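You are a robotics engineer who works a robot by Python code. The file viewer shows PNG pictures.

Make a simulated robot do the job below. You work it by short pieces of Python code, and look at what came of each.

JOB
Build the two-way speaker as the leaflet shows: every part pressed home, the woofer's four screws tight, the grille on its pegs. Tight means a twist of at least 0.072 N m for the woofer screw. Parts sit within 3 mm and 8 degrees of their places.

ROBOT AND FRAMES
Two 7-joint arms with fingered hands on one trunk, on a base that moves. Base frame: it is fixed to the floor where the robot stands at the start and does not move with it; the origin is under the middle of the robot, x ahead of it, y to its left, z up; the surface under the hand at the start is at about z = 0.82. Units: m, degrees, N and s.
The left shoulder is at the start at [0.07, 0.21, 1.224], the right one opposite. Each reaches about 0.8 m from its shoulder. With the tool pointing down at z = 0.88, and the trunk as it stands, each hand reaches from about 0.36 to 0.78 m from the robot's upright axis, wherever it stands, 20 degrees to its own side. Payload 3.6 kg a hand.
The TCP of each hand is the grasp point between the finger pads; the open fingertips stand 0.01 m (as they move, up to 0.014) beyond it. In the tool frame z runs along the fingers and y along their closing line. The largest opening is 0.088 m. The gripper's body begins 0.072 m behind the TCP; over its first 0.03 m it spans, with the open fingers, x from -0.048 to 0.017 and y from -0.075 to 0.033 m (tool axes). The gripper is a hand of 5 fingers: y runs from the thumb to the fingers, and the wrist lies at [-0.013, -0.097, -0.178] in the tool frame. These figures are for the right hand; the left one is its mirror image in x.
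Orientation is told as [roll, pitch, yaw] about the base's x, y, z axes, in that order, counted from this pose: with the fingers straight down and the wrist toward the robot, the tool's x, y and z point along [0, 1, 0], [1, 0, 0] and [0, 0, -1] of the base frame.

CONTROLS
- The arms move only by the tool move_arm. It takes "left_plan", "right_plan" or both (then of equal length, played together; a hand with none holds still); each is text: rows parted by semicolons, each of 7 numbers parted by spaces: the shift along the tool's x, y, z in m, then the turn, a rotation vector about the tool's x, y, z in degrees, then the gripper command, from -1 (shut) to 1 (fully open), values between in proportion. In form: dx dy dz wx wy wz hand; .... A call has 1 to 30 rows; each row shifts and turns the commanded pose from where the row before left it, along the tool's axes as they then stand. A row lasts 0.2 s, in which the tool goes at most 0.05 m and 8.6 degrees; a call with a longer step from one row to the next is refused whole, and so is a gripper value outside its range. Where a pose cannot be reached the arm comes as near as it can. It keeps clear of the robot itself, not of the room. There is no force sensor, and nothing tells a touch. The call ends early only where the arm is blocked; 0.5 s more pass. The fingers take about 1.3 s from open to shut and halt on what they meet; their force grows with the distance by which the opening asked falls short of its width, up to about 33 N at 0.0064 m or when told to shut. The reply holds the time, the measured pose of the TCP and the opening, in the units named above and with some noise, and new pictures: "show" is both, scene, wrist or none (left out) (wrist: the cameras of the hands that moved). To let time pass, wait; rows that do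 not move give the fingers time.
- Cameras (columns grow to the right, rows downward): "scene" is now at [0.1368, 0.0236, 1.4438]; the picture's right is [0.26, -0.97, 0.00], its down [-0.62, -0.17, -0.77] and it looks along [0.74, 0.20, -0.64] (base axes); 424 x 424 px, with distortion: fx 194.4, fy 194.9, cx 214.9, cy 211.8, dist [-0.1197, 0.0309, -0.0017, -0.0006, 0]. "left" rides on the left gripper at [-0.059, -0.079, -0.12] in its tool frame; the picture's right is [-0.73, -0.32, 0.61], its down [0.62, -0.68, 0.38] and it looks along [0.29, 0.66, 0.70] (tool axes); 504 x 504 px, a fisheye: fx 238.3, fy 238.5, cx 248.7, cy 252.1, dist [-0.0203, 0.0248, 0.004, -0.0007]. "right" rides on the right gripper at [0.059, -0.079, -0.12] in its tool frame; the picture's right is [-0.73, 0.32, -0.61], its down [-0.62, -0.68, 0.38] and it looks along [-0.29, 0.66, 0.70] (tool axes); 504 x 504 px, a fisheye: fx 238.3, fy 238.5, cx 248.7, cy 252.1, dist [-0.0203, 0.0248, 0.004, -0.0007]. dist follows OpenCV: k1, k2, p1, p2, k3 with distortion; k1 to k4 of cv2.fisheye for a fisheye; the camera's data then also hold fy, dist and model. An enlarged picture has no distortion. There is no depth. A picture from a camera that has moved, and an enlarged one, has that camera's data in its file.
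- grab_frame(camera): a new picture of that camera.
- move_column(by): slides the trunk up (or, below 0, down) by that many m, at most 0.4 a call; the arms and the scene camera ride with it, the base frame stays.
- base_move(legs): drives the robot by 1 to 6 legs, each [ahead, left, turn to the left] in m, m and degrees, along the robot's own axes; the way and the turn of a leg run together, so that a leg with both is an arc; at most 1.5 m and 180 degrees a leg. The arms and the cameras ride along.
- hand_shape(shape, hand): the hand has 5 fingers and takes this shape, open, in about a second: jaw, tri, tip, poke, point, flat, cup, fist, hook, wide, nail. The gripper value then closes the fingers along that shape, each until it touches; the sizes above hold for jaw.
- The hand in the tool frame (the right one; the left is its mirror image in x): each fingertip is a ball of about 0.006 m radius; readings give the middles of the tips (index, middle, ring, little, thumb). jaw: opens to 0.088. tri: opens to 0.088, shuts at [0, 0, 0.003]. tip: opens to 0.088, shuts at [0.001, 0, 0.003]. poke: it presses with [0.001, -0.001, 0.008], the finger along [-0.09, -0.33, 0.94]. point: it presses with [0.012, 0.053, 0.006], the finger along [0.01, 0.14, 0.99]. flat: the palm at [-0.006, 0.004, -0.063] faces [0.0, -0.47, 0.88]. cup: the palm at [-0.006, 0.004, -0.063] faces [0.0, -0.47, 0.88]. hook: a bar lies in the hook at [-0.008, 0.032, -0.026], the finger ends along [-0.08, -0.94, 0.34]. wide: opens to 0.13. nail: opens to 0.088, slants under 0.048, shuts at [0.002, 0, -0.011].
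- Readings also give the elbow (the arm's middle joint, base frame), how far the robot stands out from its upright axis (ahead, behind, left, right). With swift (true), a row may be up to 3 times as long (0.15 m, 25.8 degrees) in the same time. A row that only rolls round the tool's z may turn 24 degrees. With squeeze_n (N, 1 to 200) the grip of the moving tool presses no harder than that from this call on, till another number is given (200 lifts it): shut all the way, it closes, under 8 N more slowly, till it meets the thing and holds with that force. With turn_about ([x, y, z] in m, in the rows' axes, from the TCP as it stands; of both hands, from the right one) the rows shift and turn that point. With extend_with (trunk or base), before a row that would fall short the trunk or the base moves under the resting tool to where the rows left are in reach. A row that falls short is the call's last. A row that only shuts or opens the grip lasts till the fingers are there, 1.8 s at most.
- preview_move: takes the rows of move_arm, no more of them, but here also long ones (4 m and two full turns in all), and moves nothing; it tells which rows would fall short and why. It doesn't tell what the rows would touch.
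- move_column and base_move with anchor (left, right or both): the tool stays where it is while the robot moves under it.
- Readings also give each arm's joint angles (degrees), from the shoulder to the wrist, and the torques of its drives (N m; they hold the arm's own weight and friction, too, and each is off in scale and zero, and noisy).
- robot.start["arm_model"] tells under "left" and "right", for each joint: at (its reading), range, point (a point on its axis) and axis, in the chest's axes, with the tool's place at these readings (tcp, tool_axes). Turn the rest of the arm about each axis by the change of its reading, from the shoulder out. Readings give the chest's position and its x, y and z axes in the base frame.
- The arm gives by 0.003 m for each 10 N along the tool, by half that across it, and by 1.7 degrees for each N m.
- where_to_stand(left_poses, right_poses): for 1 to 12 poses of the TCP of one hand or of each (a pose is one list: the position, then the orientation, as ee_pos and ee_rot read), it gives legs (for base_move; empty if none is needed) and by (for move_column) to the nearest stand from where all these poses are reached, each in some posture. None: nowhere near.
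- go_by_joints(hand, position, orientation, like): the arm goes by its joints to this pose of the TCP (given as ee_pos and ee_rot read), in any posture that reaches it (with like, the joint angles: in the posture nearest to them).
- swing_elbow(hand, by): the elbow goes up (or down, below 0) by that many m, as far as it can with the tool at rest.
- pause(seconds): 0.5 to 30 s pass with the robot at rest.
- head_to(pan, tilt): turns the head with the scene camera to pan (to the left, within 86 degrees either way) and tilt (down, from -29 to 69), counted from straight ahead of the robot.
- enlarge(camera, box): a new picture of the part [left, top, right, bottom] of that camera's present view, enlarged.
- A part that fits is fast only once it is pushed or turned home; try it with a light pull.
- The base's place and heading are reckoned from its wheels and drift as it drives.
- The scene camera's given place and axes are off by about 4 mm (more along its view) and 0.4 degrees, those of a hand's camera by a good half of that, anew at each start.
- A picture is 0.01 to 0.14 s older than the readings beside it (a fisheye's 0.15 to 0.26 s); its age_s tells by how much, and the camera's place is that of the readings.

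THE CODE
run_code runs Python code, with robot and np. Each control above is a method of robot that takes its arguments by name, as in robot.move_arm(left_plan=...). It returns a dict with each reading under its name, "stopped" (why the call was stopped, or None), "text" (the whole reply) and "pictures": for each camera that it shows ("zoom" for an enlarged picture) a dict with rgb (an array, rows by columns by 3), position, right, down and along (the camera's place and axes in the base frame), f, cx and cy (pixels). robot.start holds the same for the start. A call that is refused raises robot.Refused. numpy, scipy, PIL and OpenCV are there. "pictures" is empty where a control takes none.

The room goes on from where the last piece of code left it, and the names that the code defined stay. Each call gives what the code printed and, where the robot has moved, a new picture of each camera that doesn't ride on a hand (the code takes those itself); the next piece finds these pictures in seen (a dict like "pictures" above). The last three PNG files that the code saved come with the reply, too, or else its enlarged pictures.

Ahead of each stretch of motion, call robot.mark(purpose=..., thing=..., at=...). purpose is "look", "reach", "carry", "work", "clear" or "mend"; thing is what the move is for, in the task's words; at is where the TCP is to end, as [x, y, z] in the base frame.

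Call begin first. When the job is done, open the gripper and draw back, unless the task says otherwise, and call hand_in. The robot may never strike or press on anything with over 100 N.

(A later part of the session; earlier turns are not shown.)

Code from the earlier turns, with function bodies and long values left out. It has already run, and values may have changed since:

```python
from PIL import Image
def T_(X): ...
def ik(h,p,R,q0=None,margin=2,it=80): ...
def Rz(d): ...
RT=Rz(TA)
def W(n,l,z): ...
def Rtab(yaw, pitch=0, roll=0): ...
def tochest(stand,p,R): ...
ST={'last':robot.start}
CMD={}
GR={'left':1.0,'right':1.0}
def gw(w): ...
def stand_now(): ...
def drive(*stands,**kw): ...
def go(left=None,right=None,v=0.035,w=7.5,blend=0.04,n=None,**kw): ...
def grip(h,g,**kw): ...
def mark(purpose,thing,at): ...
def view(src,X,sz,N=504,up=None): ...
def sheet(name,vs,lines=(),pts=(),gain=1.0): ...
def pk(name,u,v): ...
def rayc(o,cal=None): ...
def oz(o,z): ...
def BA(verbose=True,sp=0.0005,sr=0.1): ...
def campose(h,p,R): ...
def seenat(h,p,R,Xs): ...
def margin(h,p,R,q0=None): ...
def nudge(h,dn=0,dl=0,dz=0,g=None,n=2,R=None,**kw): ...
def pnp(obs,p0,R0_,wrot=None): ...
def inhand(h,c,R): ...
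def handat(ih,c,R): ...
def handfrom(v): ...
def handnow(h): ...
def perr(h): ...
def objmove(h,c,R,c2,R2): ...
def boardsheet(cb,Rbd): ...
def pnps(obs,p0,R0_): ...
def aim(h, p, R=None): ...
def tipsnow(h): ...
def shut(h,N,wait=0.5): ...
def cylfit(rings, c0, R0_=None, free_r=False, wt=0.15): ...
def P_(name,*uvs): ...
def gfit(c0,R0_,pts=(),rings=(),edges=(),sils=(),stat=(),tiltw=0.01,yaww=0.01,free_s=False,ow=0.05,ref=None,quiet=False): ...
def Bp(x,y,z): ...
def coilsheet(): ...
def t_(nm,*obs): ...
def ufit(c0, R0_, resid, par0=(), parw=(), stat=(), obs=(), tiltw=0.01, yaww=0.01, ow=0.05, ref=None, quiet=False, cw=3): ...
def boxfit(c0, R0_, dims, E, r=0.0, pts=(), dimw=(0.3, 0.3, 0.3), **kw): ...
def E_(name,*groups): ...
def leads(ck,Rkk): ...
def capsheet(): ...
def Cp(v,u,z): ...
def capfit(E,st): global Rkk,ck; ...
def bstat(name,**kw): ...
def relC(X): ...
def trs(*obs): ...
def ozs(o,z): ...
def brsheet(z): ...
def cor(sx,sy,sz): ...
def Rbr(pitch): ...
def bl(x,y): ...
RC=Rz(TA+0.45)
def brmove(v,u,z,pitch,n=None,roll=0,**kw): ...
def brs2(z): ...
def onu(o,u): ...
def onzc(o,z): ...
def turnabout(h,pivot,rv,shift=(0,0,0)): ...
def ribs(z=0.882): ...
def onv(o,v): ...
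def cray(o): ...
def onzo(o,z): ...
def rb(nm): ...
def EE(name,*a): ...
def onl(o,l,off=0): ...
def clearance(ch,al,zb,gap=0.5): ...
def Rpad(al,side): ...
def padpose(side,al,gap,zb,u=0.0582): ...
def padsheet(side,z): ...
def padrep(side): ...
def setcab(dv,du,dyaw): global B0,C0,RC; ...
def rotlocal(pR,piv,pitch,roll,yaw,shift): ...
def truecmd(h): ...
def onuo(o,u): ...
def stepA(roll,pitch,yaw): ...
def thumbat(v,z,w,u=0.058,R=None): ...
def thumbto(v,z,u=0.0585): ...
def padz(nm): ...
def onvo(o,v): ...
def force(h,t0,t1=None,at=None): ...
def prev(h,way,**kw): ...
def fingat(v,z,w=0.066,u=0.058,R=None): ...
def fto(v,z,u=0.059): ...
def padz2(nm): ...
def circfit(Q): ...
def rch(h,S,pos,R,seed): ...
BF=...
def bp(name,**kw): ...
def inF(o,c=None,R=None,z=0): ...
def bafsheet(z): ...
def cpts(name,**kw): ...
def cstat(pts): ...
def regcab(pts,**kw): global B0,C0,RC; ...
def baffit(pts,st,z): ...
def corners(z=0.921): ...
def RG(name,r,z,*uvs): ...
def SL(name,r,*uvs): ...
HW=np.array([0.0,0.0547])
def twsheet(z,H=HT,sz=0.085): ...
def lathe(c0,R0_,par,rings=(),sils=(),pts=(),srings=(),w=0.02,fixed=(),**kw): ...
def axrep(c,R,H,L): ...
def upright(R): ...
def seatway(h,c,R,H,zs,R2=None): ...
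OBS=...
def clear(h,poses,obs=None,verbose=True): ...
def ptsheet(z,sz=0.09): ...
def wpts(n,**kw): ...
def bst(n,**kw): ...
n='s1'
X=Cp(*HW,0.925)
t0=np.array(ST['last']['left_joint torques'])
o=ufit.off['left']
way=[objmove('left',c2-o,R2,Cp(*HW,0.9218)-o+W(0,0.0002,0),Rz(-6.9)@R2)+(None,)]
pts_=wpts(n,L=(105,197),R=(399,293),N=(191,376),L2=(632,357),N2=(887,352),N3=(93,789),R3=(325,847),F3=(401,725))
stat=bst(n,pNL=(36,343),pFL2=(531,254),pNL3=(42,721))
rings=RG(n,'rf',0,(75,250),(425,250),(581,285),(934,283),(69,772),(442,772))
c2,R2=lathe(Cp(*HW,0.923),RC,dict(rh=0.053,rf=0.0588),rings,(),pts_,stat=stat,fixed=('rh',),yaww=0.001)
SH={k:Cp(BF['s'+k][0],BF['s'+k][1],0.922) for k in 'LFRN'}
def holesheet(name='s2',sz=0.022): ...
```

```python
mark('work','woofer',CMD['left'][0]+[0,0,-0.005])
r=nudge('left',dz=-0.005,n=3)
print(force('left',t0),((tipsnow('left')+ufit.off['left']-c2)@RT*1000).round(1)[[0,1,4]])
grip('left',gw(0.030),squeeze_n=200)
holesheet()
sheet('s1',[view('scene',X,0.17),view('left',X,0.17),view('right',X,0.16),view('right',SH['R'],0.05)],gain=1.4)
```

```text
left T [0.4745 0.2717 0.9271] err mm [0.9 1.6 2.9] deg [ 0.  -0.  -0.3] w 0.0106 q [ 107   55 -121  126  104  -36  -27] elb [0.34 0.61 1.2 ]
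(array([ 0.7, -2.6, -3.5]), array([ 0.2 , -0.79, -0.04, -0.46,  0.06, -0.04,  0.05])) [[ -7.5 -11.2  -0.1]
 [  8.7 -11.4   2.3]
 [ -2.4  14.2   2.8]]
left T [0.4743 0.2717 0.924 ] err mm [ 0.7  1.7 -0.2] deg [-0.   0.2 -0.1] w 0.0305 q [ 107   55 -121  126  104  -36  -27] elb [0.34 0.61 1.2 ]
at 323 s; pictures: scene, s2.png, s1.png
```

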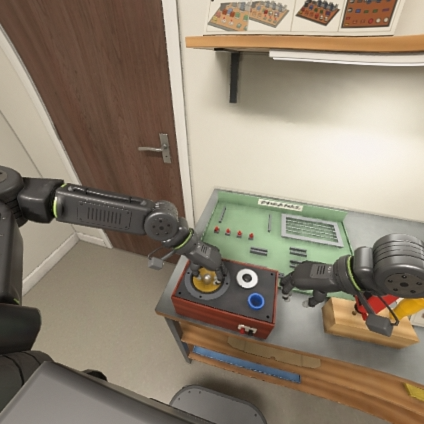

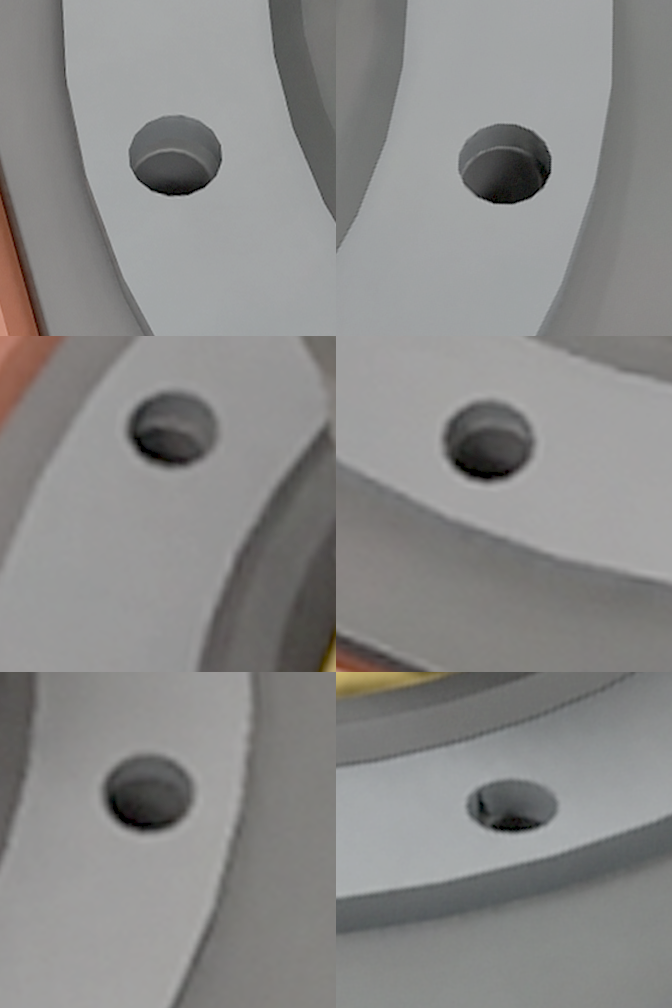

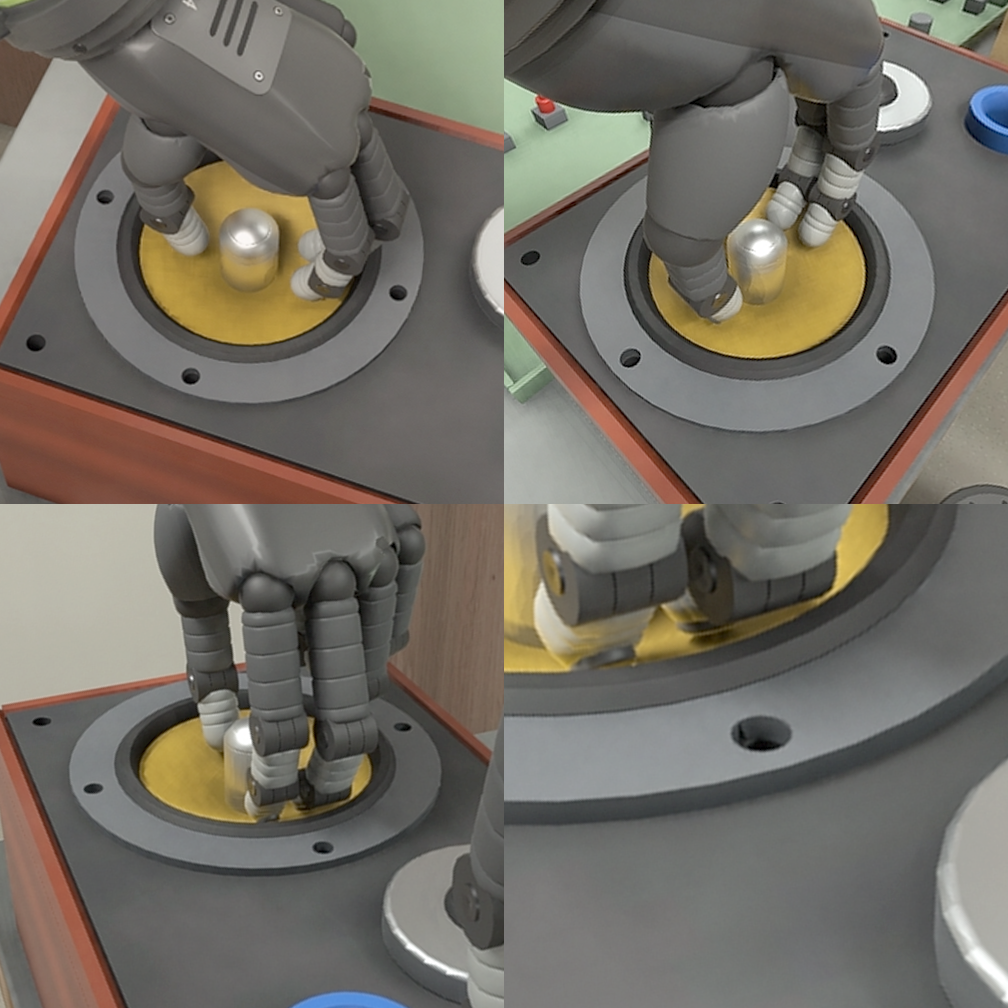

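```python
Xs=W(0.64,-0.165,0.835); Xd=W(0.485,-0.13,0.96)
sheet('s1',[view('scene',Xs,0.2),view('left',Xs,0.2),view('scene',Xd,0.25),view('left',Xd,0.25)],gain=1.3)
Image.fromarray(robot.grab_frame(camera='right')['pictures']['right']['rgb']).resize((1008,1008)).save('s2.png')
```

```text
at 323 s; pictures: s1.png, s2.png
```

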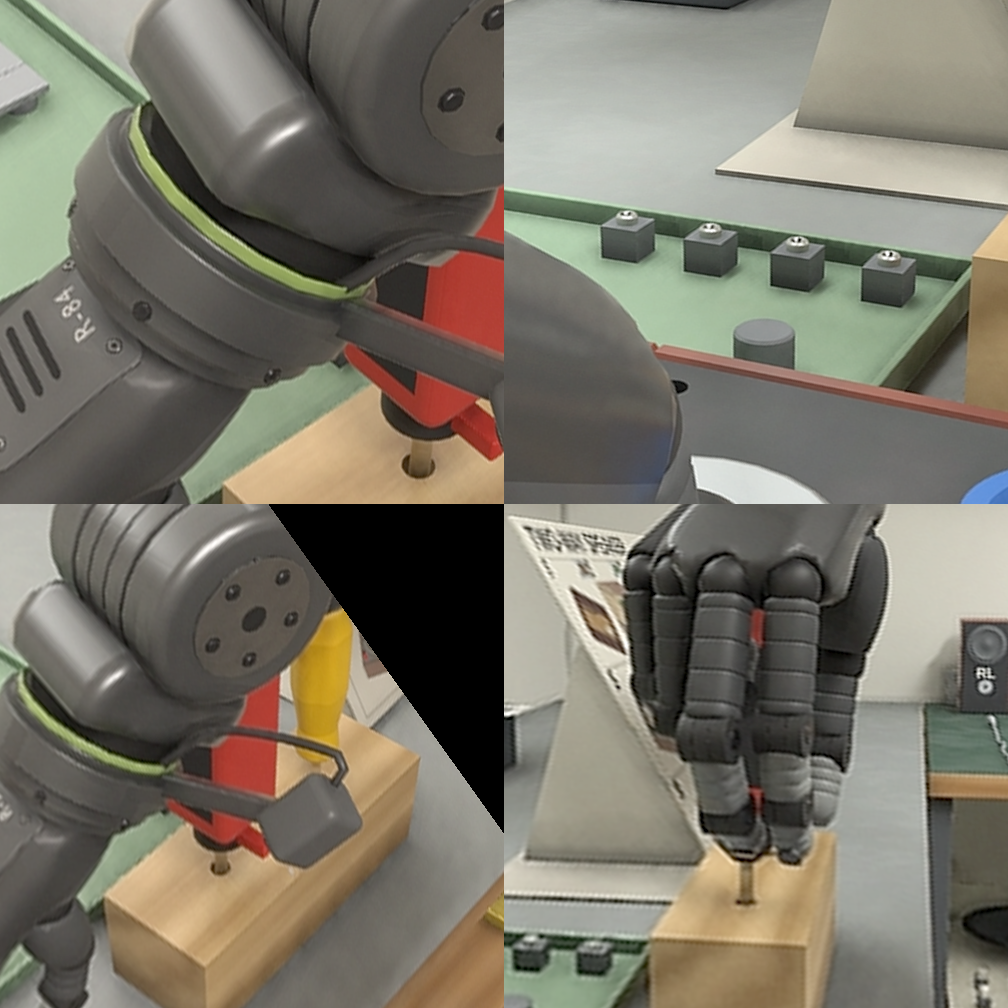

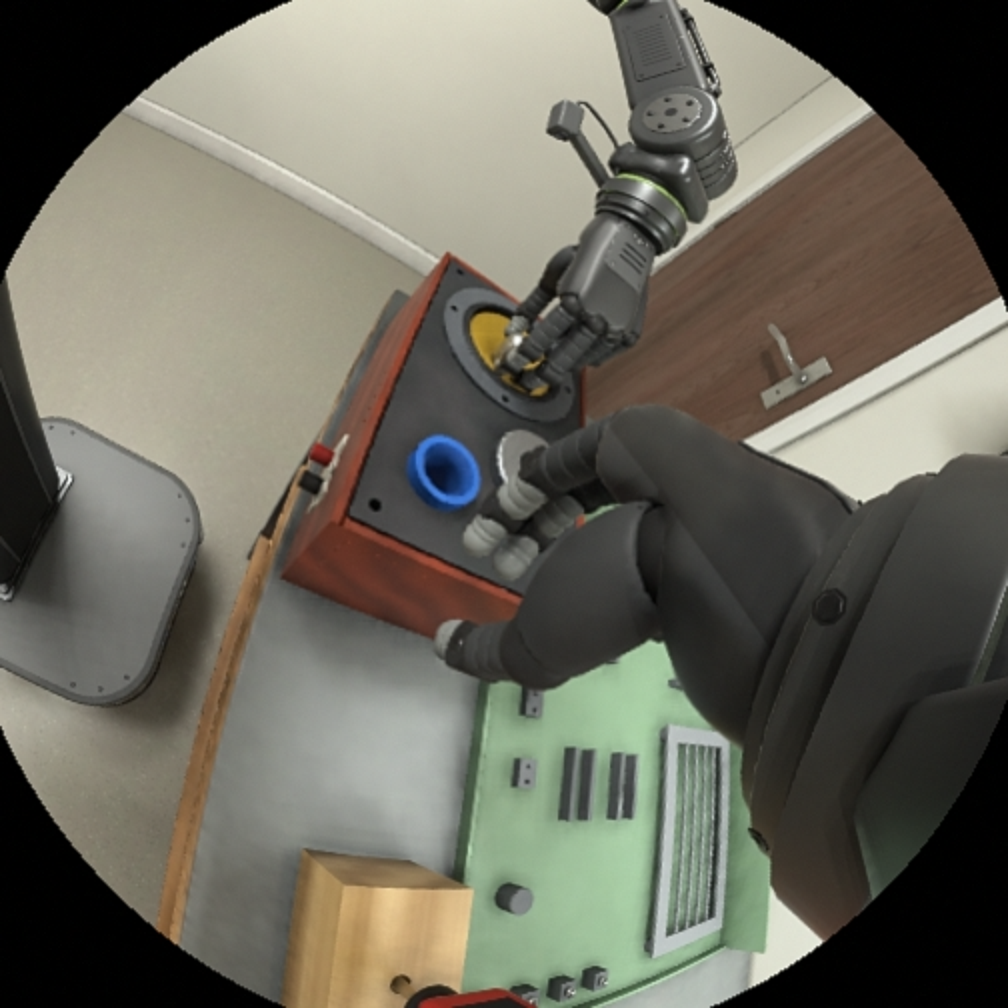

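```python
fs=['a','b','c','z','z3','z4','z5','z6','h1','h2','h3','o1','o2','o3','t','y2','y3','a1','a2','a3','a4','a5','a6','ov','ov2']
im=Image.new('RGB',(5*300,5*300))
from PIL import ImageDraw
for i,k in enumerate(fs):
    t_=Image.open(k+'.png').convert('RGB').resize((300,300)); ImageDraw.Draw(t_).text((4,4),k,fill=(255,255,0)); im.paste(t_,((i%5)*300,(i//5)*300))
im.save('idx.png')
```

```text
at 323 s; pictures: idx.png
```

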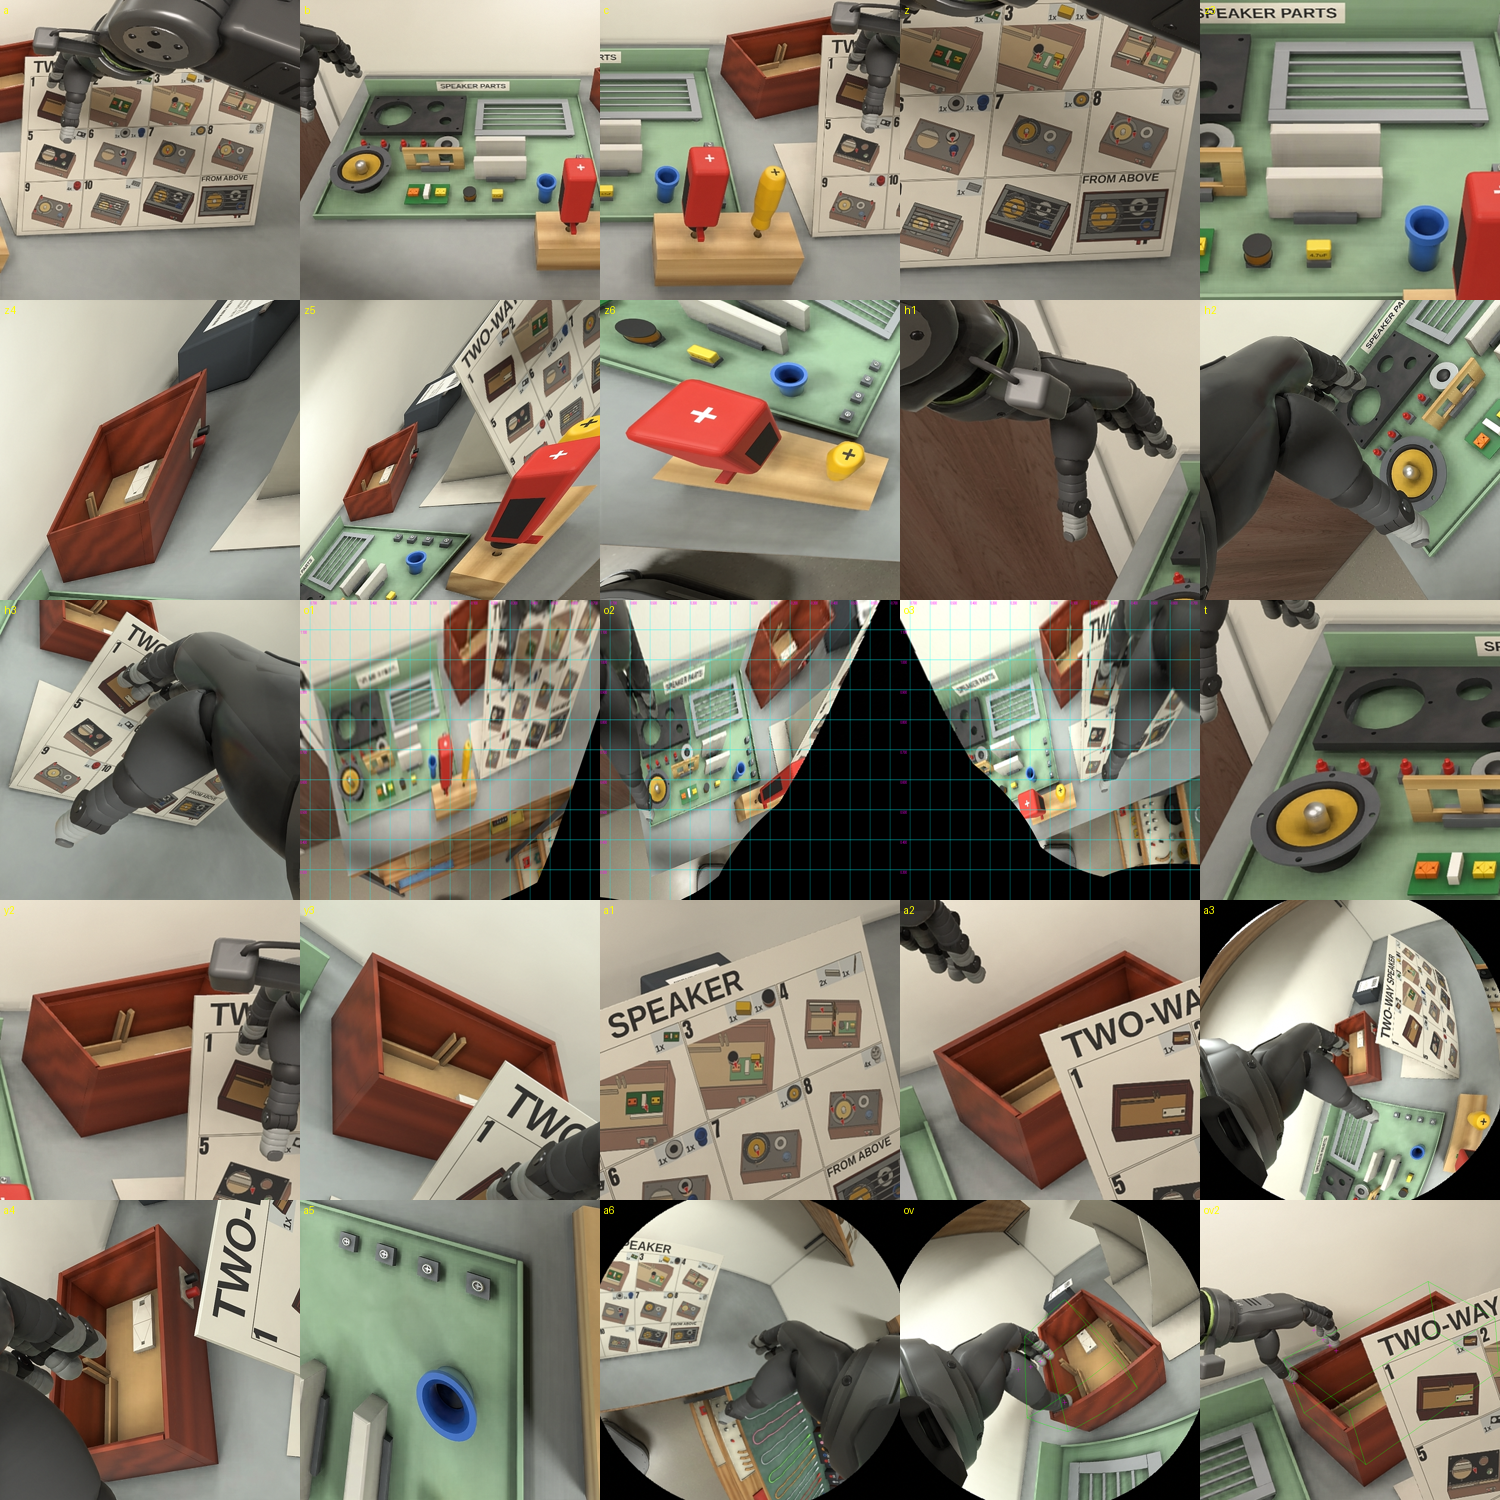

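```python
im=Image.new('RGB',(1400,1400))
im.paste(Image.open('z.png').convert('RGB').crop((620,280,960,620)).resize((700,700),Image.LANCZOS),(0,0))
im.paste(Image.open('c.png').convert('RGB').crop((170,450,690,970)).resize((700,700),Image.LANCZOS),(700,0))
im.paste(Image.open('a5.png').convert('RGB').crop((100,60,680,400)).resize((700,410),Image.LANCZOS),(0,700))
im.paste(Image.open('d1.png').convert('RGB').crop((200,750,480,1000)).resize((700,625),Image.LANCZOS),(700,700))
im.paste(Image.open('a1.png').convert('RGB').crop((820,470,980,600)).resize((357,290),Image.LANCZOS),(0,1110))
im.save('idx.png')
```

```text
at 323 s; pictures: idx.png
```

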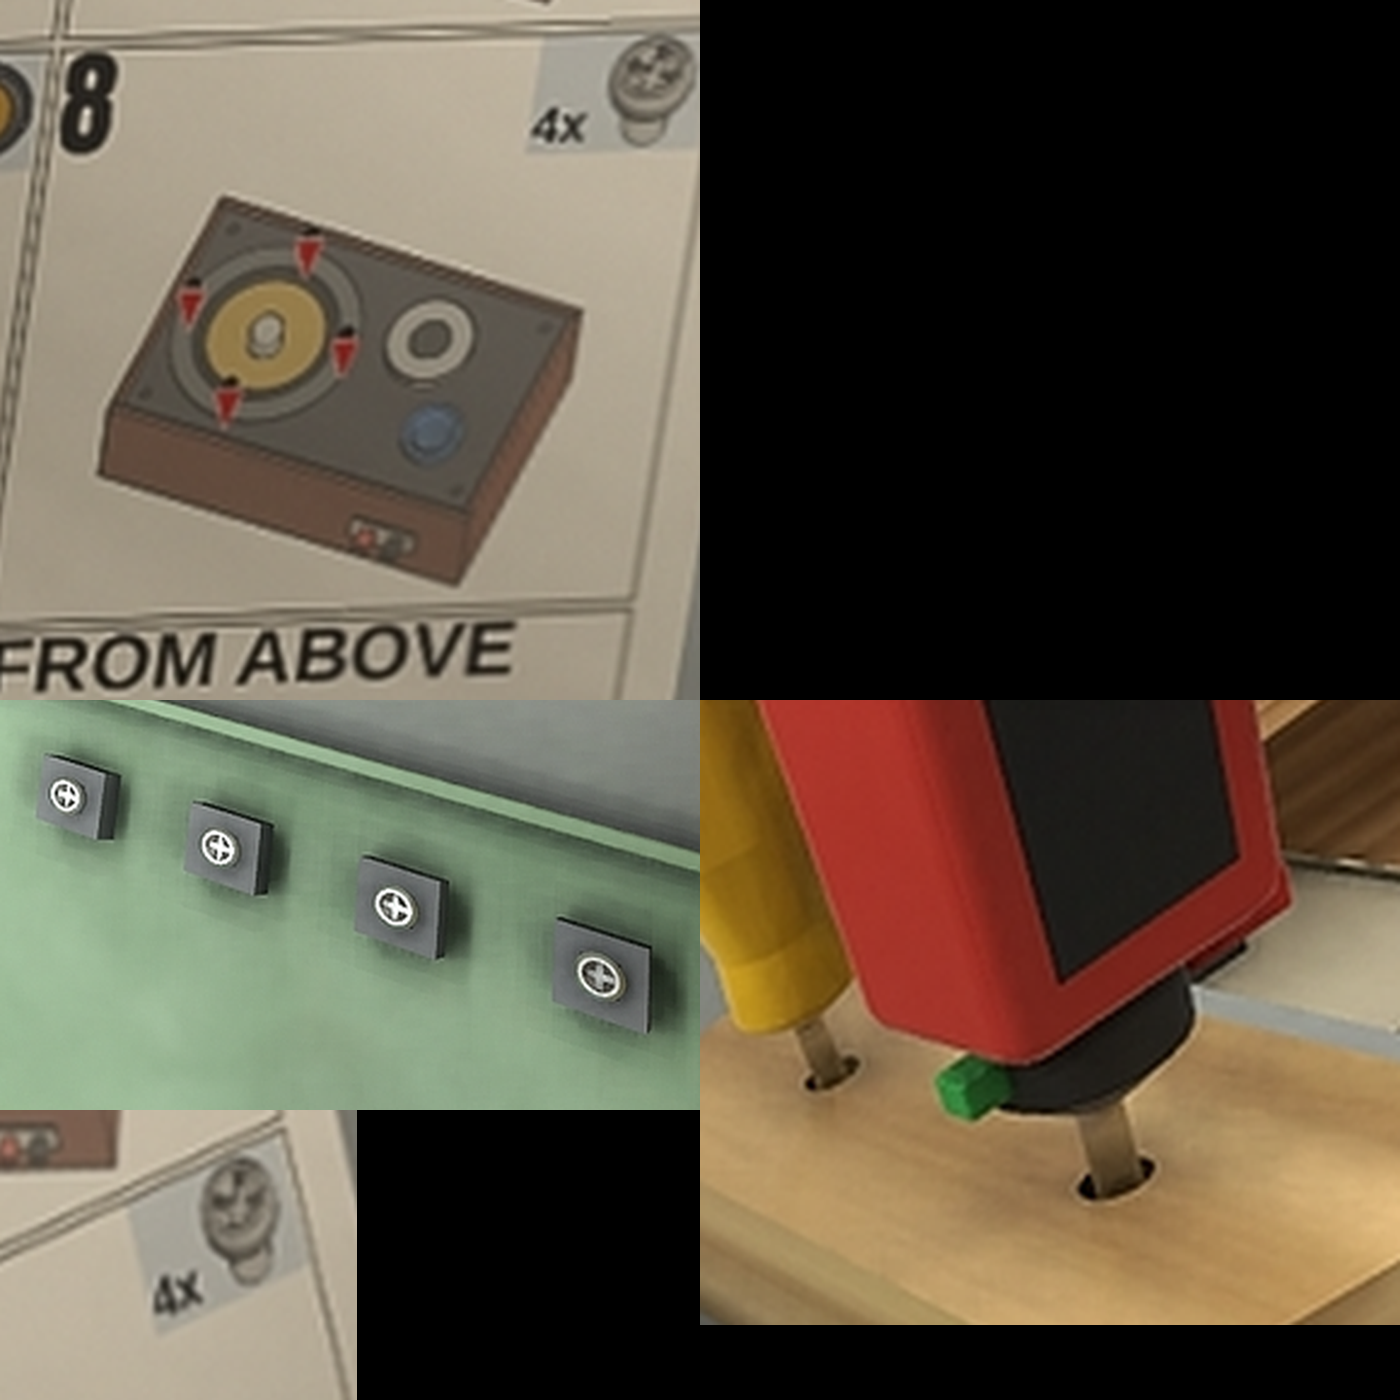

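```python
print(robot.start['arm_model']['left'].keys() if hasattr(robot.start['arm_model']['left'],'keys') else '')
print({k:v for k,v in ST['last'].items() if 'stand' in k or 'column' in k or 'trunk' in k or 'chest' in k or 'head' in k})
def clr(h,S,p,R,seed,obs=None):
    sx=1 if h=='right' else -1; best=(9,'')
    pc,Rc2=tochest(S,p,R); q,e,pts=ik(h,pc,Rc2,seed,it=50); pts=pts@Rz(S[2]).T+np.array([S[0],S[1],S[3]])
    tl=lambda v: (p+R@np.array([v[0]*sx,v[1],v[2]]))@RT
    balls=[('fore',pts[3]+(pts[5]-pts[3])*t,0.052) for t in np.linspace(0,1,9)]+[('upper',pts[1]+(pts[3]-pts[1])*t,0.06) for t in (0.5,0.75)]+[('wrist',tl((-.013,-.08,-.15)),0.042),('flange',tl((-.013,-.052,-.113)),0.038),('palm',tl((-.013,-.01,-.085)),0.035),('cam',tl((.066,-.086,-.128)),0.024),('cam2',tl((.035,-.075,-.125)),0.015)]
    for nm,c,r in balls:
        for k,(lo,hi) in (obs or OBS).items():
            d=np.linalg.norm(np.maximum(np.maximum(np.array(lo)-c,c-np.array(hi)),0))-r
            if d<best[0]: best=(round(float(d),3),nm+'/'+k)
    return q.round(0),round(float(e),4),best,pts[3].round(2)
OBS['cab']=((0.398,0.092,0.82),(0.551,0.346,0.93))
seedL=[80,30,-90,70,90,-50,-20]
import itertools
for S in ((0.14,0.0,0,1.12),(0.14,-0.05,0,1.12),(0.14,0.0,-15,1.12),(0.14,0.05,-20,1.12),(0.14,-0.05,-10,1.1)):
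    print(S)
    for pos,yw in (((0.585,-0.165,0.84),-105),((0.623,-0.165,0.84),-80),((0.70,-0.165,0.84),-50),((0.70,-0.165,0.84),-65),((0.422,0.274,0.927),-50),((0.475,0.327,0.927),-50)):
        print('  ',pos,yw,clr('left',S,W(*pos),Rtab(yw),seedL))
```

```text
dict_keys(['at', 'range', 'point', 'axis', 'slides', 'tcp', 'tool_axes', 'A', 'P', 'q0', 'rg', 'Rt'])
{'trunk travel left (down, up)': [-0.694, 0.246], 'robot x, y, heading': [0.0374, 0.1804, 15.5], 'stands out': [0.446, 0.267, 0.519, 0.533], 'chest position': [0.043, 0.1791, 1.1585], 'chest axes': [[0.9633, 0.2686, -0.0023], [-0.2686, 0.9633, -0.0001], [0.0022, 0.0007, 1.0]], 'head pan, tilt': [15.1, 39.7]}
(0.14, 0.0, 0, 1.12)
   (0.585, -0.165, 0.84) -105 (array([ 74.,   2., -87.,  74.,  98., -57., -41.]), 0.0, (0.018, 'cam/red'), array([0.5 , 0.19, 1.04]))
   (0.623, -0.165, 0.84) -80 (array([ 75.,   4., -88.,  76.,  81., -51., -10.]), 0.0, (0.01, 'cam/red'), array([0.5 , 0.2 , 1.04]))
   (0.7, -0.165, 0.84) -50 (array([ 76.,  -2., -89.,  64.,  65., -50.,  21.]), 0.0, (0.057, 'fore/cab'), array([0.5 , 0.17, 1.05]))
   (0.7, -0.165, 0.84) -65 (array([ 75.,  -3., -86.,  58.,  79., -49.,  -6.]), 0.0, (0.055, 'fore/cab'), array([0.5 , 0.17, 1.04]))
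   (0.422, 0.274, 0.927) -50 (array([ 78., 110., -85., 142., 107., -50., -26.]), 0.0303, (0.047, 'palm/cab'), array([0.13, 0.51, 1.14]))
   (0.475, 0.327, 0.927) -50 (array([ 76., 106., -82., 133., 108., -50., -31.]), 0.0, (0.047, 'palm/cab'), array([0.15, 0.51, 1.14]))
(0.14, -0.05, 0, 1.12)
   (0.585, -0.165, 0.84) -105 (array([ 74.,  11., -88.,  83.,  99., -57., -41.]), 0.0, (0.018, 'cam/red'), array([0.5 , 0.19, 1.04]))
   (0.623, -0.165, 0.84) -80 (array([ 74.,  13., -88.,  85.,  82., -50., -10.]), 0.0, (0.01, 'cam/red'), array([0.5 , 0.2 , 1.04]))
   (0.7, -0.165, 0.84) -50 (array([ 76.,   8., -90.,  74.,  65., -50.,  22.]), 0.0, (0.057, 'fore/cab'), array([0.51, 0.17, 1.05]))
   (0.7, -0.165, 0.84) -65 (array([ 75.,   7., -86.,  68.,  79., -49.,  -5.]), 0.0, (0.054, 'fore/cab'), array([0.51, 0.17, 1.04]))
   (0.422, 0.274, 0.927) -50 (array([ 76., 118., -85., 141., 110., -49., -36.]), 0.0, (0.047, 'palm/cab'), array([0.09, 0.44, 1.15]))
   (0.475, 0.327, 0.927) -50 (array([ 76., 109., -83., 124., 115., -54., -44.]), 0.0, (0.047, 'palm/cab'), array([0.14, 0.46, 1.14]))
(0.14, 0.0, -15, 1.12)
   (0.585, -0.165, 0.84) -105 (array([ 74.,  24., -87.,  92.,  92., -53., -29.]), 0.0, (0.018, 'cam/red'), array([0.56, 0.21, 1.04]))
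   (0.623, -0.165, 0.84) -80 (array([ 75.,  26., -88.,  94.,  74., -49.,   4.]), 0.0, (0.01, 'cam/red'), array([0.56, 0.22, 1.05]))
   (0.7, -0.165, 0.84) -50 (array([ 77.,  22., -91.,  84.,  58., -52.,  37.]), 0.0, (0.061, 'cam/red'), array([0.56, 0.19, 1.06]))
   (0.7, -0.165, 0.84) -65 (array([ 76.,  22., -87.,  80.,  71., -48.,  11.]), 0.0, (0.065, 'fore/cab'), array([0.56, 0.2 , 1.05]))
   (0.422, 0.274, 0.927) -50 (array([ 78., 139., -92., 142., 121., -50., -48.]), 0.0456, (0.047, 'palm/cab'), array([0.12, 0.46, 1.16]))
   (0.475, 0.327, 0.927) -50 (array([ 80., 134., -90., 136., 115., -51., -43.]), 0.0, (0.047, 'palm/cab'), array([0.14, 0.47, 1.15]))
(0.14, 0.05, -20, 1.12)
   (0.585, -0.165, 0.84) -105 (array([ 74.,  23., -86.,  88.,  90., -52., -25.]), 0.0, (0.018, 'cam/red'), array([0.57, 0.21, 1.04]))
   (0.623, -0.165, 0.84) -80 (array([ 75.,  24., -89.,  91.,  71., -49.,   9.]), 0.0, (0.01, 'cam/red'), array([0.57, 0.22, 1.05]))
   (0.7, -0.165, 0.84) -50 (array([ 78.,  20., -91.,  81.,  56., -53.,  40.]), 0.0, (0.061, 'cam/red'), array([0.58, 0.2 , 1.06]))
   (0.7, -0.165, 0.84) -65 (array([ 76.,  21., -88.,  77.,  69., -49.,  15.]), 0.0, (0.07, 'fore/cab'), array([0.57, 0.2 , 1.05]))
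   (0.422, 0.274, 0.927) -50 (array([ 76., 140., -94., 142., 125., -49., -49.]), 0.0866, (0.047, 'palm/cab'), array([0.15, 0.5 , 1.17]))
   (0.475, 0.327, 0.927) -50 (array([ 79., 139., -90., 142., 113., -48., -38.]), 0.0123, (0.047, 'palm/cab'), array([0.16, 0.51, 1.16]))
(0.14, -0.05, -10, 1.1)
   (0.585, -0.165, 0.84) -105 (array([ 76.,  26., -87.,  95.,  97., -55., -33.]), 0.0, (0.018, 'cam/red'), array([0.54, 0.2 , 1.03]))
   (0.623, -0.165, 0.84) -80 (array([ 77.,  28., -88.,  97.,  79., -50.,  -1.]), 0.0, (0.01, 'cam/red'), array([0.54, 0.21, 1.04]))
   (0.7, -0.165, 0.84) -50 (array([ 80.,  24., -91.,  88.,  62., -52.,  32.]), 0.0, (0.059, 'fore/cab'), array([0.54, 0.19, 1.05]))
   (0.7, -0.165, 0.84) -65 (array([ 78.,  24., -87.,  83.,  76., -50.,   6.]), 0.0, (0.055, 'fore/cab'), array([0.54, 0.19, 1.04]))
   (0.422, 0.274, 0.927) -50 (array([ 82., 137., -86., 142., 118., -56., -44.]), 0.0031, (0.047, 'palm/cab'), array([0.08, 0.41, 1.13]))
   (0.475, 0.327, 0.927) -50 (array([ 81., 127., -85., 127., 120., -58., -49.]), 0.0, (0.047, 'palm/cab'), array([0.13, 0.43, 1.13]))
at 323 s; pictures: none, as the robot has not moved
```

```python
SCR=[(0.585,-0.165),(0.623,-0.165),(0.66,-0.165),(0.70,-0.165)]
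for S in ((0.08,0.0,0,1.13),(0.08,-0.04,0,1.13),(0.06,-0.04,0,1.13),(0.06,0.0,-10,1.13),(0.08,-0.02,5,1.13)):
    print(S)
    for pos,yw in (((0.585,-0.165,0.84),-110),((0.623,-0.165,0.84),-95),((0.66,-0.165,0.84),-70),((0.70,-0.165,0.84),-55),((0.422,0.274,0.927),-70),((0.422,0.274,0.96),-70),((0.475,0.327,0.927),-60),((0.475,0.22,0.927),-60)):
        print('  ',pos,yw,clr('left',S,W(*pos),Rtab(yw),seedL))
```

```text
(0.08, 0.0, 0, 1.13)
   (0.585, -0.165, 0.84) -110 (array([ 74.,  -8., -84.,  46., 106., -66., -65.]), 0.0, (0.027, 'cam/red'), array([0.44, 0.14, 1.05]))
   (0.623, -0.165, 0.84) -95 (array([ 74.,  -9., -81.,  41., 100., -61., -55.]), 0.0, (0.034, 'cam/red'), array([0.43, 0.13, 1.05]))
   (0.66, -0.165, 0.84) -70 (array([ 74.,  -8., -82.,  44.,  86., -51., -24.]), 0.0, (0.036, 'cam/red'), array([0.44, 0.14, 1.05]))
   (0.7, -0.165, 0.84) -55 (array([ 75., -16., -81.,  28.,  81., -47., -16.]), 0.0, (0.046, 'fore/red'), array([0.43, 0.1 , 1.06]))
   (0.422, 0.274, 0.927) -70 (array([ 73.,  95., -80., 131., 111., -55., -43.]), 0.0, (0.047, 'palm/cab'), array([0.15, 0.52, 1.14]))
   (0.422, 0.274, 0.96) -70 (array([ 78.,  95., -77., 131., 114., -60., -40.]), 0.0, (0.08, 'palm/cab'), array([0.15, 0.52, 1.14]))
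   (0.475, 0.327, 0.927) -60 (array([ 73.,  92., -79., 118., 112., -55., -43.]), 0.0, (0.047, 'palm/cab'), array([0.16, 0.52, 1.13]))
   (0.475, 0.22, 0.927) -60 (array([ 77.,  81., -82., 129.,  95., -52., -15.]), 0.0, (0.047, 'palm/cab'), array([0.22, 0.51, 1.12]))
(0.08, -0.04, 0, 1.13)
   (0.585, -0.165, 0.84) -110 (array([ 74.,   1., -85.,  57., 107., -65., -63.]), 0.0001, (0.027, 'cam/red'), array([0.44, 0.14, 1.05]))
   (0.623, -0.165, 0.84) -95 (array([ 73.,  -0., -82.,  52., 101., -60., -52.]), 0.0, (0.034, 'cam/red'), array([0.44, 0.14, 1.05]))
   (0.66, -0.165, 0.84) -70 (array([ 73.,   1., -83.,  55.,  86., -51., -22.]), 0.0, (0.036, 'cam/red'), array([0.44, 0.15, 1.05]))
   (0.7, -0.165, 0.84) -55 (array([ 74.,  -4., -83.,  44.,  79., -48.,  -9.]), 0.0, (0.055, 'fore/red'), array([0.44, 0.12, 1.05]))
   (0.422, 0.274, 0.927) -70 (array([ 72.,  99., -79., 126., 117., -57., -53.]), 0.0, (0.047, 'palm/cab'), array([0.13, 0.48, 1.14]))
   (0.422, 0.274, 0.96) -70 (array([ 76.,  99., -76., 126., 119., -63., -50.]), 0.0, (0.08, 'palm/cab'), array([0.13, 0.48, 1.14]))
   (0.475, 0.327, 0.927) -60 (array([ 73.,  95., -79., 112., 118., -58., -52.]), 0.0, (0.047, 'palm/cab'), array([0.15, 0.48, 1.13]))
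   (0.475, 0.22, 0.927) -60 (array([ 75.,  86., -80., 126., 102., -52., -26.]), 0.0, (0.047, 'palm/cab'), array([0.2 , 0.47, 1.12]))
(0.06, -0.04, 0, 1.13)
   (0.585, -0.165, 0.84) -110 (array([ 75.,  -3., -84.,  47., 109., -68., -69.]), 0.0001, (0.027, 'cam/red'), array([0.42, 0.12, 1.05]))
   (0.623, -0.165, 0.84) -95 (array([ 74.,  -5., -80.,  41., 102., -63., -59.]), 0.0, (0.034, 'cam/red'), array([0.42, 0.12, 1.05]))
   (0.66, -0.165, 0.84) -70 (array([ 74.,  -3., -81.,  44.,  89., -52., -30.]), 0.0, (0.036, 'cam/red'), array([0.42, 0.12, 1.05]))
   (0.7, -0.165, 0.84) -55 (array([ 75., -11., -79.,  29.,  84., -48., -21.]), 0.0, (0.038, 'fore/red'), array([0.41, 0.08, 1.06]))
   (0.422, 0.274, 0.927) -70 (array([ 73.,  95., -79., 122., 117., -58., -52.]), 0.0, (0.047, 'palm/cab'), array([0.13, 0.48, 1.14]))
   (0.422, 0.274, 0.96) -70 (array([ 76.,  95., -76., 122., 118., -64., -49.]), 0.0, (0.08, 'palm/cab'), array([0.13, 0.48, 1.14]))
   (0.475, 0.327, 0.927) -60 (array([ 73.,  91., -78., 108., 117., -59., -51.]), 0.0, (0.047, 'palm/cab'), array([0.15, 0.48, 1.13]))
   (0.475, 0.22, 0.927) -60 (array([ 76.,  83., -80., 122., 102., -53., -27.]), 0.0, (0.047, 'palm/cab'), array([0.19, 0.47, 1.12]))
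(0.06, 0.0, -10, 1.13)
   (0.585, -0.165, 0.84) -110 (array([ 74.,   8., -83.,  57., 106., -64., -60.]), 0.0, (0.027, 'cam/red'), array([0.46, 0.16, 1.05]))
   (0.623, -0.165, 0.84) -95 (array([ 73.,   7., -80.,  53.,  99., -59., -48.]), 0.0, (0.034, 'cam/red'), array([0.46, 0.15, 1.05]))
   (0.66, -0.165, 0.84) -70 (array([ 74.,   8., -82.,  56.,  84., -50., -17.]), 0.0, (0.036, 'cam/red'), array([0.46, 0.16, 1.05]))
   (0.7, -0.165, 0.84) -55 (array([ 75.,   3., -83.,  45.,  77., -47.,  -4.]), 0.0, (0.062, 'fore/red'), array([0.45, 0.13, 1.05]))
   (0.422, 0.274, 0.927) -70 (array([ 74., 109., -84., 132., 115., -53., -48.]), 0.0, (0.047, 'palm/cab'), array([0.14, 0.5 , 1.15]))
   (0.422, 0.274, 0.96) -70 (array([ 77., 110., -79., 132., 118., -58., -46.]), 0.0, (0.08, 'palm/cab'), array([0.14, 0.5 , 1.15]))
   (0.475, 0.327, 0.927) -60 (array([ 75., 106., -83., 119., 117., -54., -48.]), 0.0, (0.047, 'palm/cab'), array([0.16, 0.5 , 1.15]))
   (0.475, 0.22, 0.927) -60 (array([ 75.,  96., -81., 131.,  98., -49., -19.]), 0.0, (0.047, 'palm/cab'), array([0.22, 0.5 , 1.14]))
(0.08, -0.02, 5, 1.13)
   (0.585, -0.165, 0.84) -110 (array([ 74., -13., -84.,  40., 108., -69., -70.]), 0.0002, (0.027, 'cam/red'), array([0.42, 0.12, 1.05]))
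   (0.623, -0.165, 0.84) -95 (array([ 74., -16., -80.,  33., 102., -64., -61.]), 0.0, (0.034, 'cam/red'), array([0.41, 0.11, 1.06]))
   (0.66, -0.165, 0.84) -70 (array([ 74., -14., -81.,  37.,  89., -52., -32.]), 0.0, (0.036, 'cam/red'), array([0.42, 0.12, 1.05]))
   (0.7, -0.165, 0.84) -55 (array([ 76., -21., -87.,  22.,  91., -45., -23.]), 0.0058, (0.036, 'fore/red'), array([0.41, 0.08, 1.07]))
   (0.422, 0.274, 0.927) -70 (array([ 74.,  88., -79., 126., 112., -58., -45.]), 0.0, (0.047, 'palm/cab'), array([0.14, 0.5 , 1.13]))
   (0.422, 0.274, 0.96) -70 (array([ 79.,  88., -77., 126., 115., -63., -43.]), 0.0, (0.08, 'palm/cab'), array([0.14, 0.5 , 1.13]))
   (0.475, 0.327, 0.927) -60 (array([ 74.,  85., -78., 112., 113., -59., -45.]), 0.0, (0.047, 'palm/cab'), array([0.16, 0.5 , 1.12]))
   (0.475, 0.22, 0.927) -60 (array([ 78.,  75., -82., 124.,  97., -54., -20.]), 0.0, (0.047, 'palm/cab'), array([0.21, 0.49, 1.11]))
at 323 s; pictures: none, as the robot has not moved
```

```python
S=(0.09,-0.045,0,1.159)
for pos,yw in (((0.585,-0.165,0.83),-110),((0.623,-0.165,0.83),-95),((0.66,-0.165,0.83),-70),((0.70,-0.165,0.83),-60),((0.422,0.274,0.92),-70),((0.475,0.327,0.92),-60),((0.475,0.22,0.92),-60)):
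    print('  ',pos,yw,clr('left',S,W(*pos),Rtab(yw),seedL))
S0=stand_now(); print(S0)
qR=ST['last']['right_joint angles']
for pos,yw,pt in (((0.42,-0.07,1.11),50,0),((0.43,-0.07,1.11),60,15),((0.42,-0.02,1.10),60,15),((0.40,-0.02,1.10),70,25),((0.40,0.0,1.10),80,25)):
    print(pos,yw,clr('right',S0,W(*pos),Rtab(yw,pt),qR), clr('right',S,W(pos[0]+0.007,pos[1]-0.209,pos[2]),Rtab(yw,pt),qR)[2:])
```

```text
(0.585, -0.165, 0.83) -110 (array([ 70.,   2., -85.,  57., 104., -63., -64.]), 0.0, (0.027, 'cam/red'), array([0.45, 0.14, 1.06]))
   (0.623, -0.165, 0.83) -95 (array([ 69.,   1., -82.,  53.,  98., -58., -53.]), 0.0, (0.034, 'cam/red'), array([0.44, 0.14, 1.05]))
   (0.66, -0.165, 0.83) -70 (array([ 69.,   2., -83.,  55.,  83., -48., -22.]), 0.0, (0.036, 'cam/red'), array([0.45, 0.15, 1.05]))
   (0.7, -0.165, 0.83) -60 (array([ 70.,  -4., -82.,  42.,  81., -46., -19.]), 0.0, (0.059, 'fore/red'), array([0.44, 0.11, 1.06]))
   (0.422, 0.274, 0.92) -70 (array([ 68., 100., -83., 126., 116., -52., -58.]), 0.0, (0.04, 'palm/cab'), array([0.14, 0.47, 1.17]))
   (0.475, 0.327, 0.92) -60 (array([ 68.,  95., -82., 112., 118., -53., -57.]), 0.0, (0.04, 'palm/cab'), array([0.16, 0.47, 1.16]))
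   (0.475, 0.22, 0.92) -60 (array([ 69.,  88., -82., 126.,  99., -47., -29.]), 0.0, (0.04, 'palm/cab'), array([0.2 , 0.47, 1.15]))
(np.float64(0.08339054472007644), np.float64(0.16428310032163665), 0.3000000000000007, 1.1585)
(0.42, -0.07, 1.11) 50 (array([114.,  89., -83., 137., 112., -73.,   3.]), 0.0, (0.118, 'palm/red'), array([ 0.19, -0.35,  1.18])) ((0.117, 'palm/leaflet'), array([ 0.19, -0.56,  1.18]))
(0.43, -0.07, 1.11) 60 (array([108.,  97., -85., 135., 123., -59., -22.]), 0.0, (0.112, 'palm/red'), array([ 0.14, -0.35,  1.16])) ((0.112, 'palm/leaflet'), array([ 0.15, -0.56,  1.16]))
(0.42, -0.02, 1.1) 60 (array([107.,  92., -85., 142., 115., -53.,  -9.]), 0.0015, (0.109, 'palm/red'), array([ 0.17, -0.35,  1.17])) ((0.114, 'palm/leaflet'), array([ 0.18, -0.56,  1.17]))
(0.4, -0.02, 1.1) 70 (array([107.,  99., -91., 142., 133., -48., -35.]), 0.0, (0.108, 'palm/red'), array([ 0.13, -0.35,  1.15])) ((0.125, 'palm/leaflet'), array([ 0.14, -0.56,  1.15]))
(0.4, 0.0, 1.1) 80 (array([103.,  92., -88., 138., 139., -49., -44.]), 0.0, (0.109, 'palm/red'), array([ 0.17, -0.35,  1.16])) ((0.12, 'palm/leaflet'), array([ 0.18, -0.56,  1.16]))
at 323 s; pictures: none, as the robot has not moved
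```

```python
p,R=CMD['left']
wl=[(p+[0,0,0.045],None,None),(W(0.52,0.26,0.985),Rtab(-75),None)]
wr=[(W(0.435,0.04,1.07),Rtab(78,5),None),(W(0.43,-0.02,1.11),Rtab(82,10),None)]
mark('clear','woofer',wl[-1][0])
r=go(left=wl,right=wr)
mark('reach','screws',W(0.527,0.051,0.985))
r=drive((0.09,-0.045,0))
r=robot.hand_shape(shape='nail',hand='left'); ST['last']=r; GR['left']=1.0
print(r['left_fingertips'],r['left_width'])
sheet('s1',[view('scene',Xs,0.2),view('left',Xs,0.2),view('right',Xs,0.2),view('scene',Cp(*HW,0.922),0.2)],gain=1.3)
```

```text
left T [0.5174 0.2601 0.9851] err mm [-2.6  0.1  0.1] deg [ 0.  -0.  -0.1] w 0.0299 q [ 114   52 -117  120  110  -40  -18] elb [0.35 0.59 1.23]
right T [ 0.4297 -0.0195  1.1105] err mm [-0.3  0.5  0.5] deg [ 0.1 -0.3 -0.2] w 0.0244 q [ 122   82 -100  130  133  -63  -34] elb [ 0.22 -0.35  1.19]
stand [ 0.0952 -0.0488  0.3     1.1585]
left T [0.5267 0.0476 0.985 ] err mm [0. 0. 0.] deg [0. 0. 0.] w 0.0299 q [ 114   52 -117  120  110  -40  -18] elb [0.36 0.39 1.23]
right T [ 0.4374 -0.2334  1.1097] err mm [0. 0. 0.] deg [0. 0. 0.] w 0.0244 q [ 122   82 -100  130  133  -63  -34] elb [ 0.23 -0.56  1.19]
[[-0.0013, 0.0494, 0.0017], [0.0085, -0.0033, -0.036], [0.021, -0.006, -0.0459], [0.03, -0.0073, -0.0517], [-0.0012, -0.0504, 0.0019]] 0.0768
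at 330 s; pictures: scene, s1.png
```

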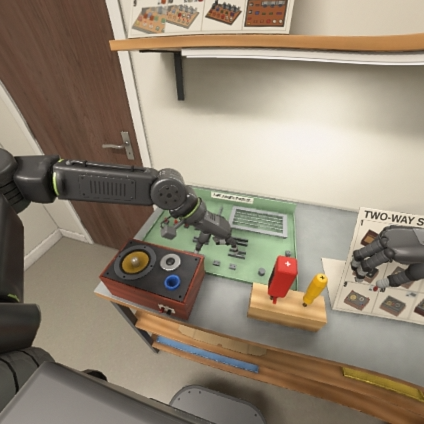

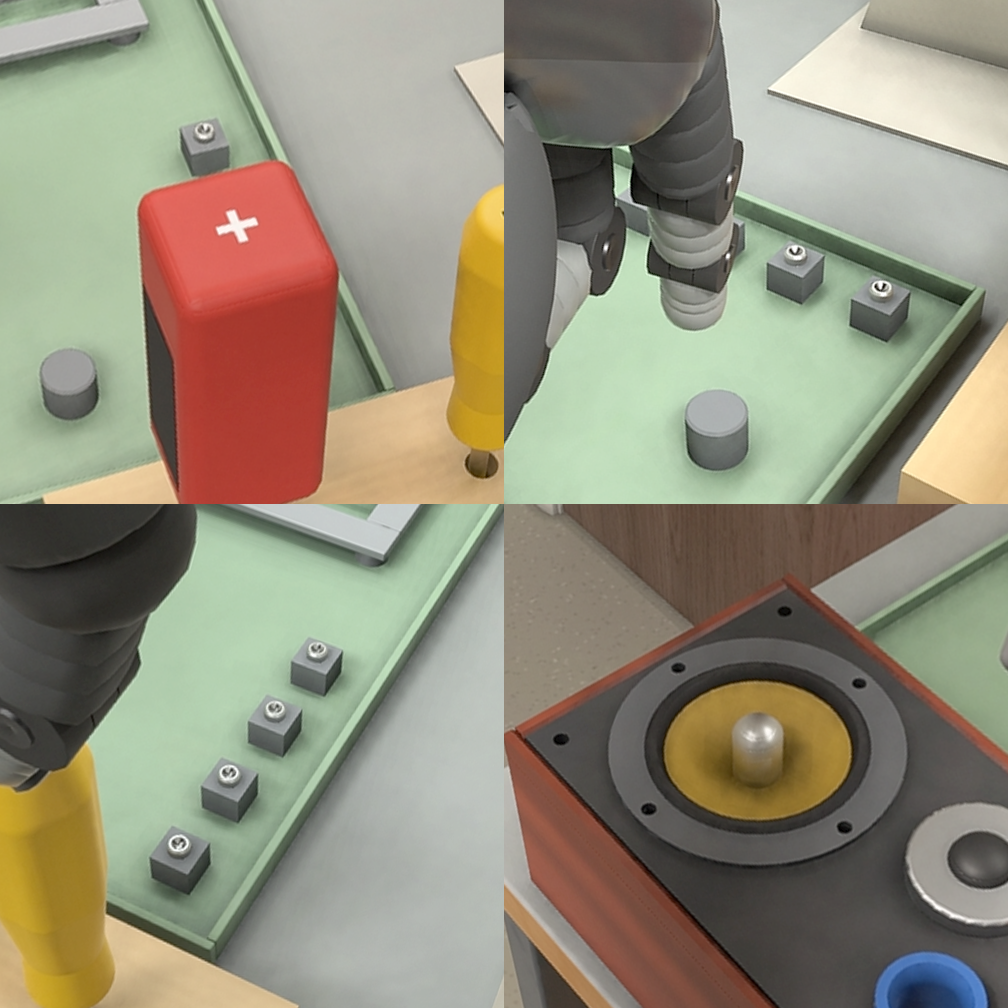

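```python
n='s1'
for k,uv in dict(pFL=(783,610),pNL=(561,739)).items(): print(k,relC(oz(n,*uv,0.919)) if False else '')
E=[(pk(n,880,289),pk(n,178,845)),(pk(n,796,252),pk(n,228,773)),(pk(n,204,130),pk(n,317,649))]
for a_,b_ in E:
    (c1_,d1_),(c2_,d2_)=rayc(a_),rayc(b_); t=np.linalg.lstsq(np.c_[d1_,-d2_],c2_-c1_,rcond=None)[0]; A_,B_=c1_+d1_*t[0],c2_+d2_*t[1]; print(T_((A_+B_)/2),np.linalg.norm(A_-B_))
```

```text
pFL 
pNL 
[ 0.5842 -0.1662  0.8413] 0.0005024796038837874
[ 0.6215 -0.1658  0.8423] 0.00018694693494054123
[ 0.6954 -0.1662  0.845 ] 0.0006686535741908438
at 330 s; pictures: none, as the robot has not moved
```

```python
S1=W(0.5842,-0.166,0.840); S2_=W(0.6215,-0.166,0.840); S4=W(0.695,-0.166,0.840)
sheet('s2',[view('left',S1,0.04),view('right',S1,0.04),view('scene',S4,0.04),view('right',S4,0.04)],gain=1.3)
for k,uv,z in (('pFL',(783,610),.919),('pNL',(561,739),.919),('sL',(678,667),.922),('sF',(859,683),.922),('sR',(844,827),.922),('sN',(648,808),.922)):
    print(k,(relC(oz(pk('s1',*uv),z))[:2]-np.array(BF[k][:2])*1000).round(1))
```

```text
pFL [0.4 1.1]
pNL [0.2 0. ]
sL [1. 0.]
sF [ 0.5 -0.9]
sR [-0.4 -0.4]
sN [0.2 0.6]
at 333 s; pictures: s2.png
```

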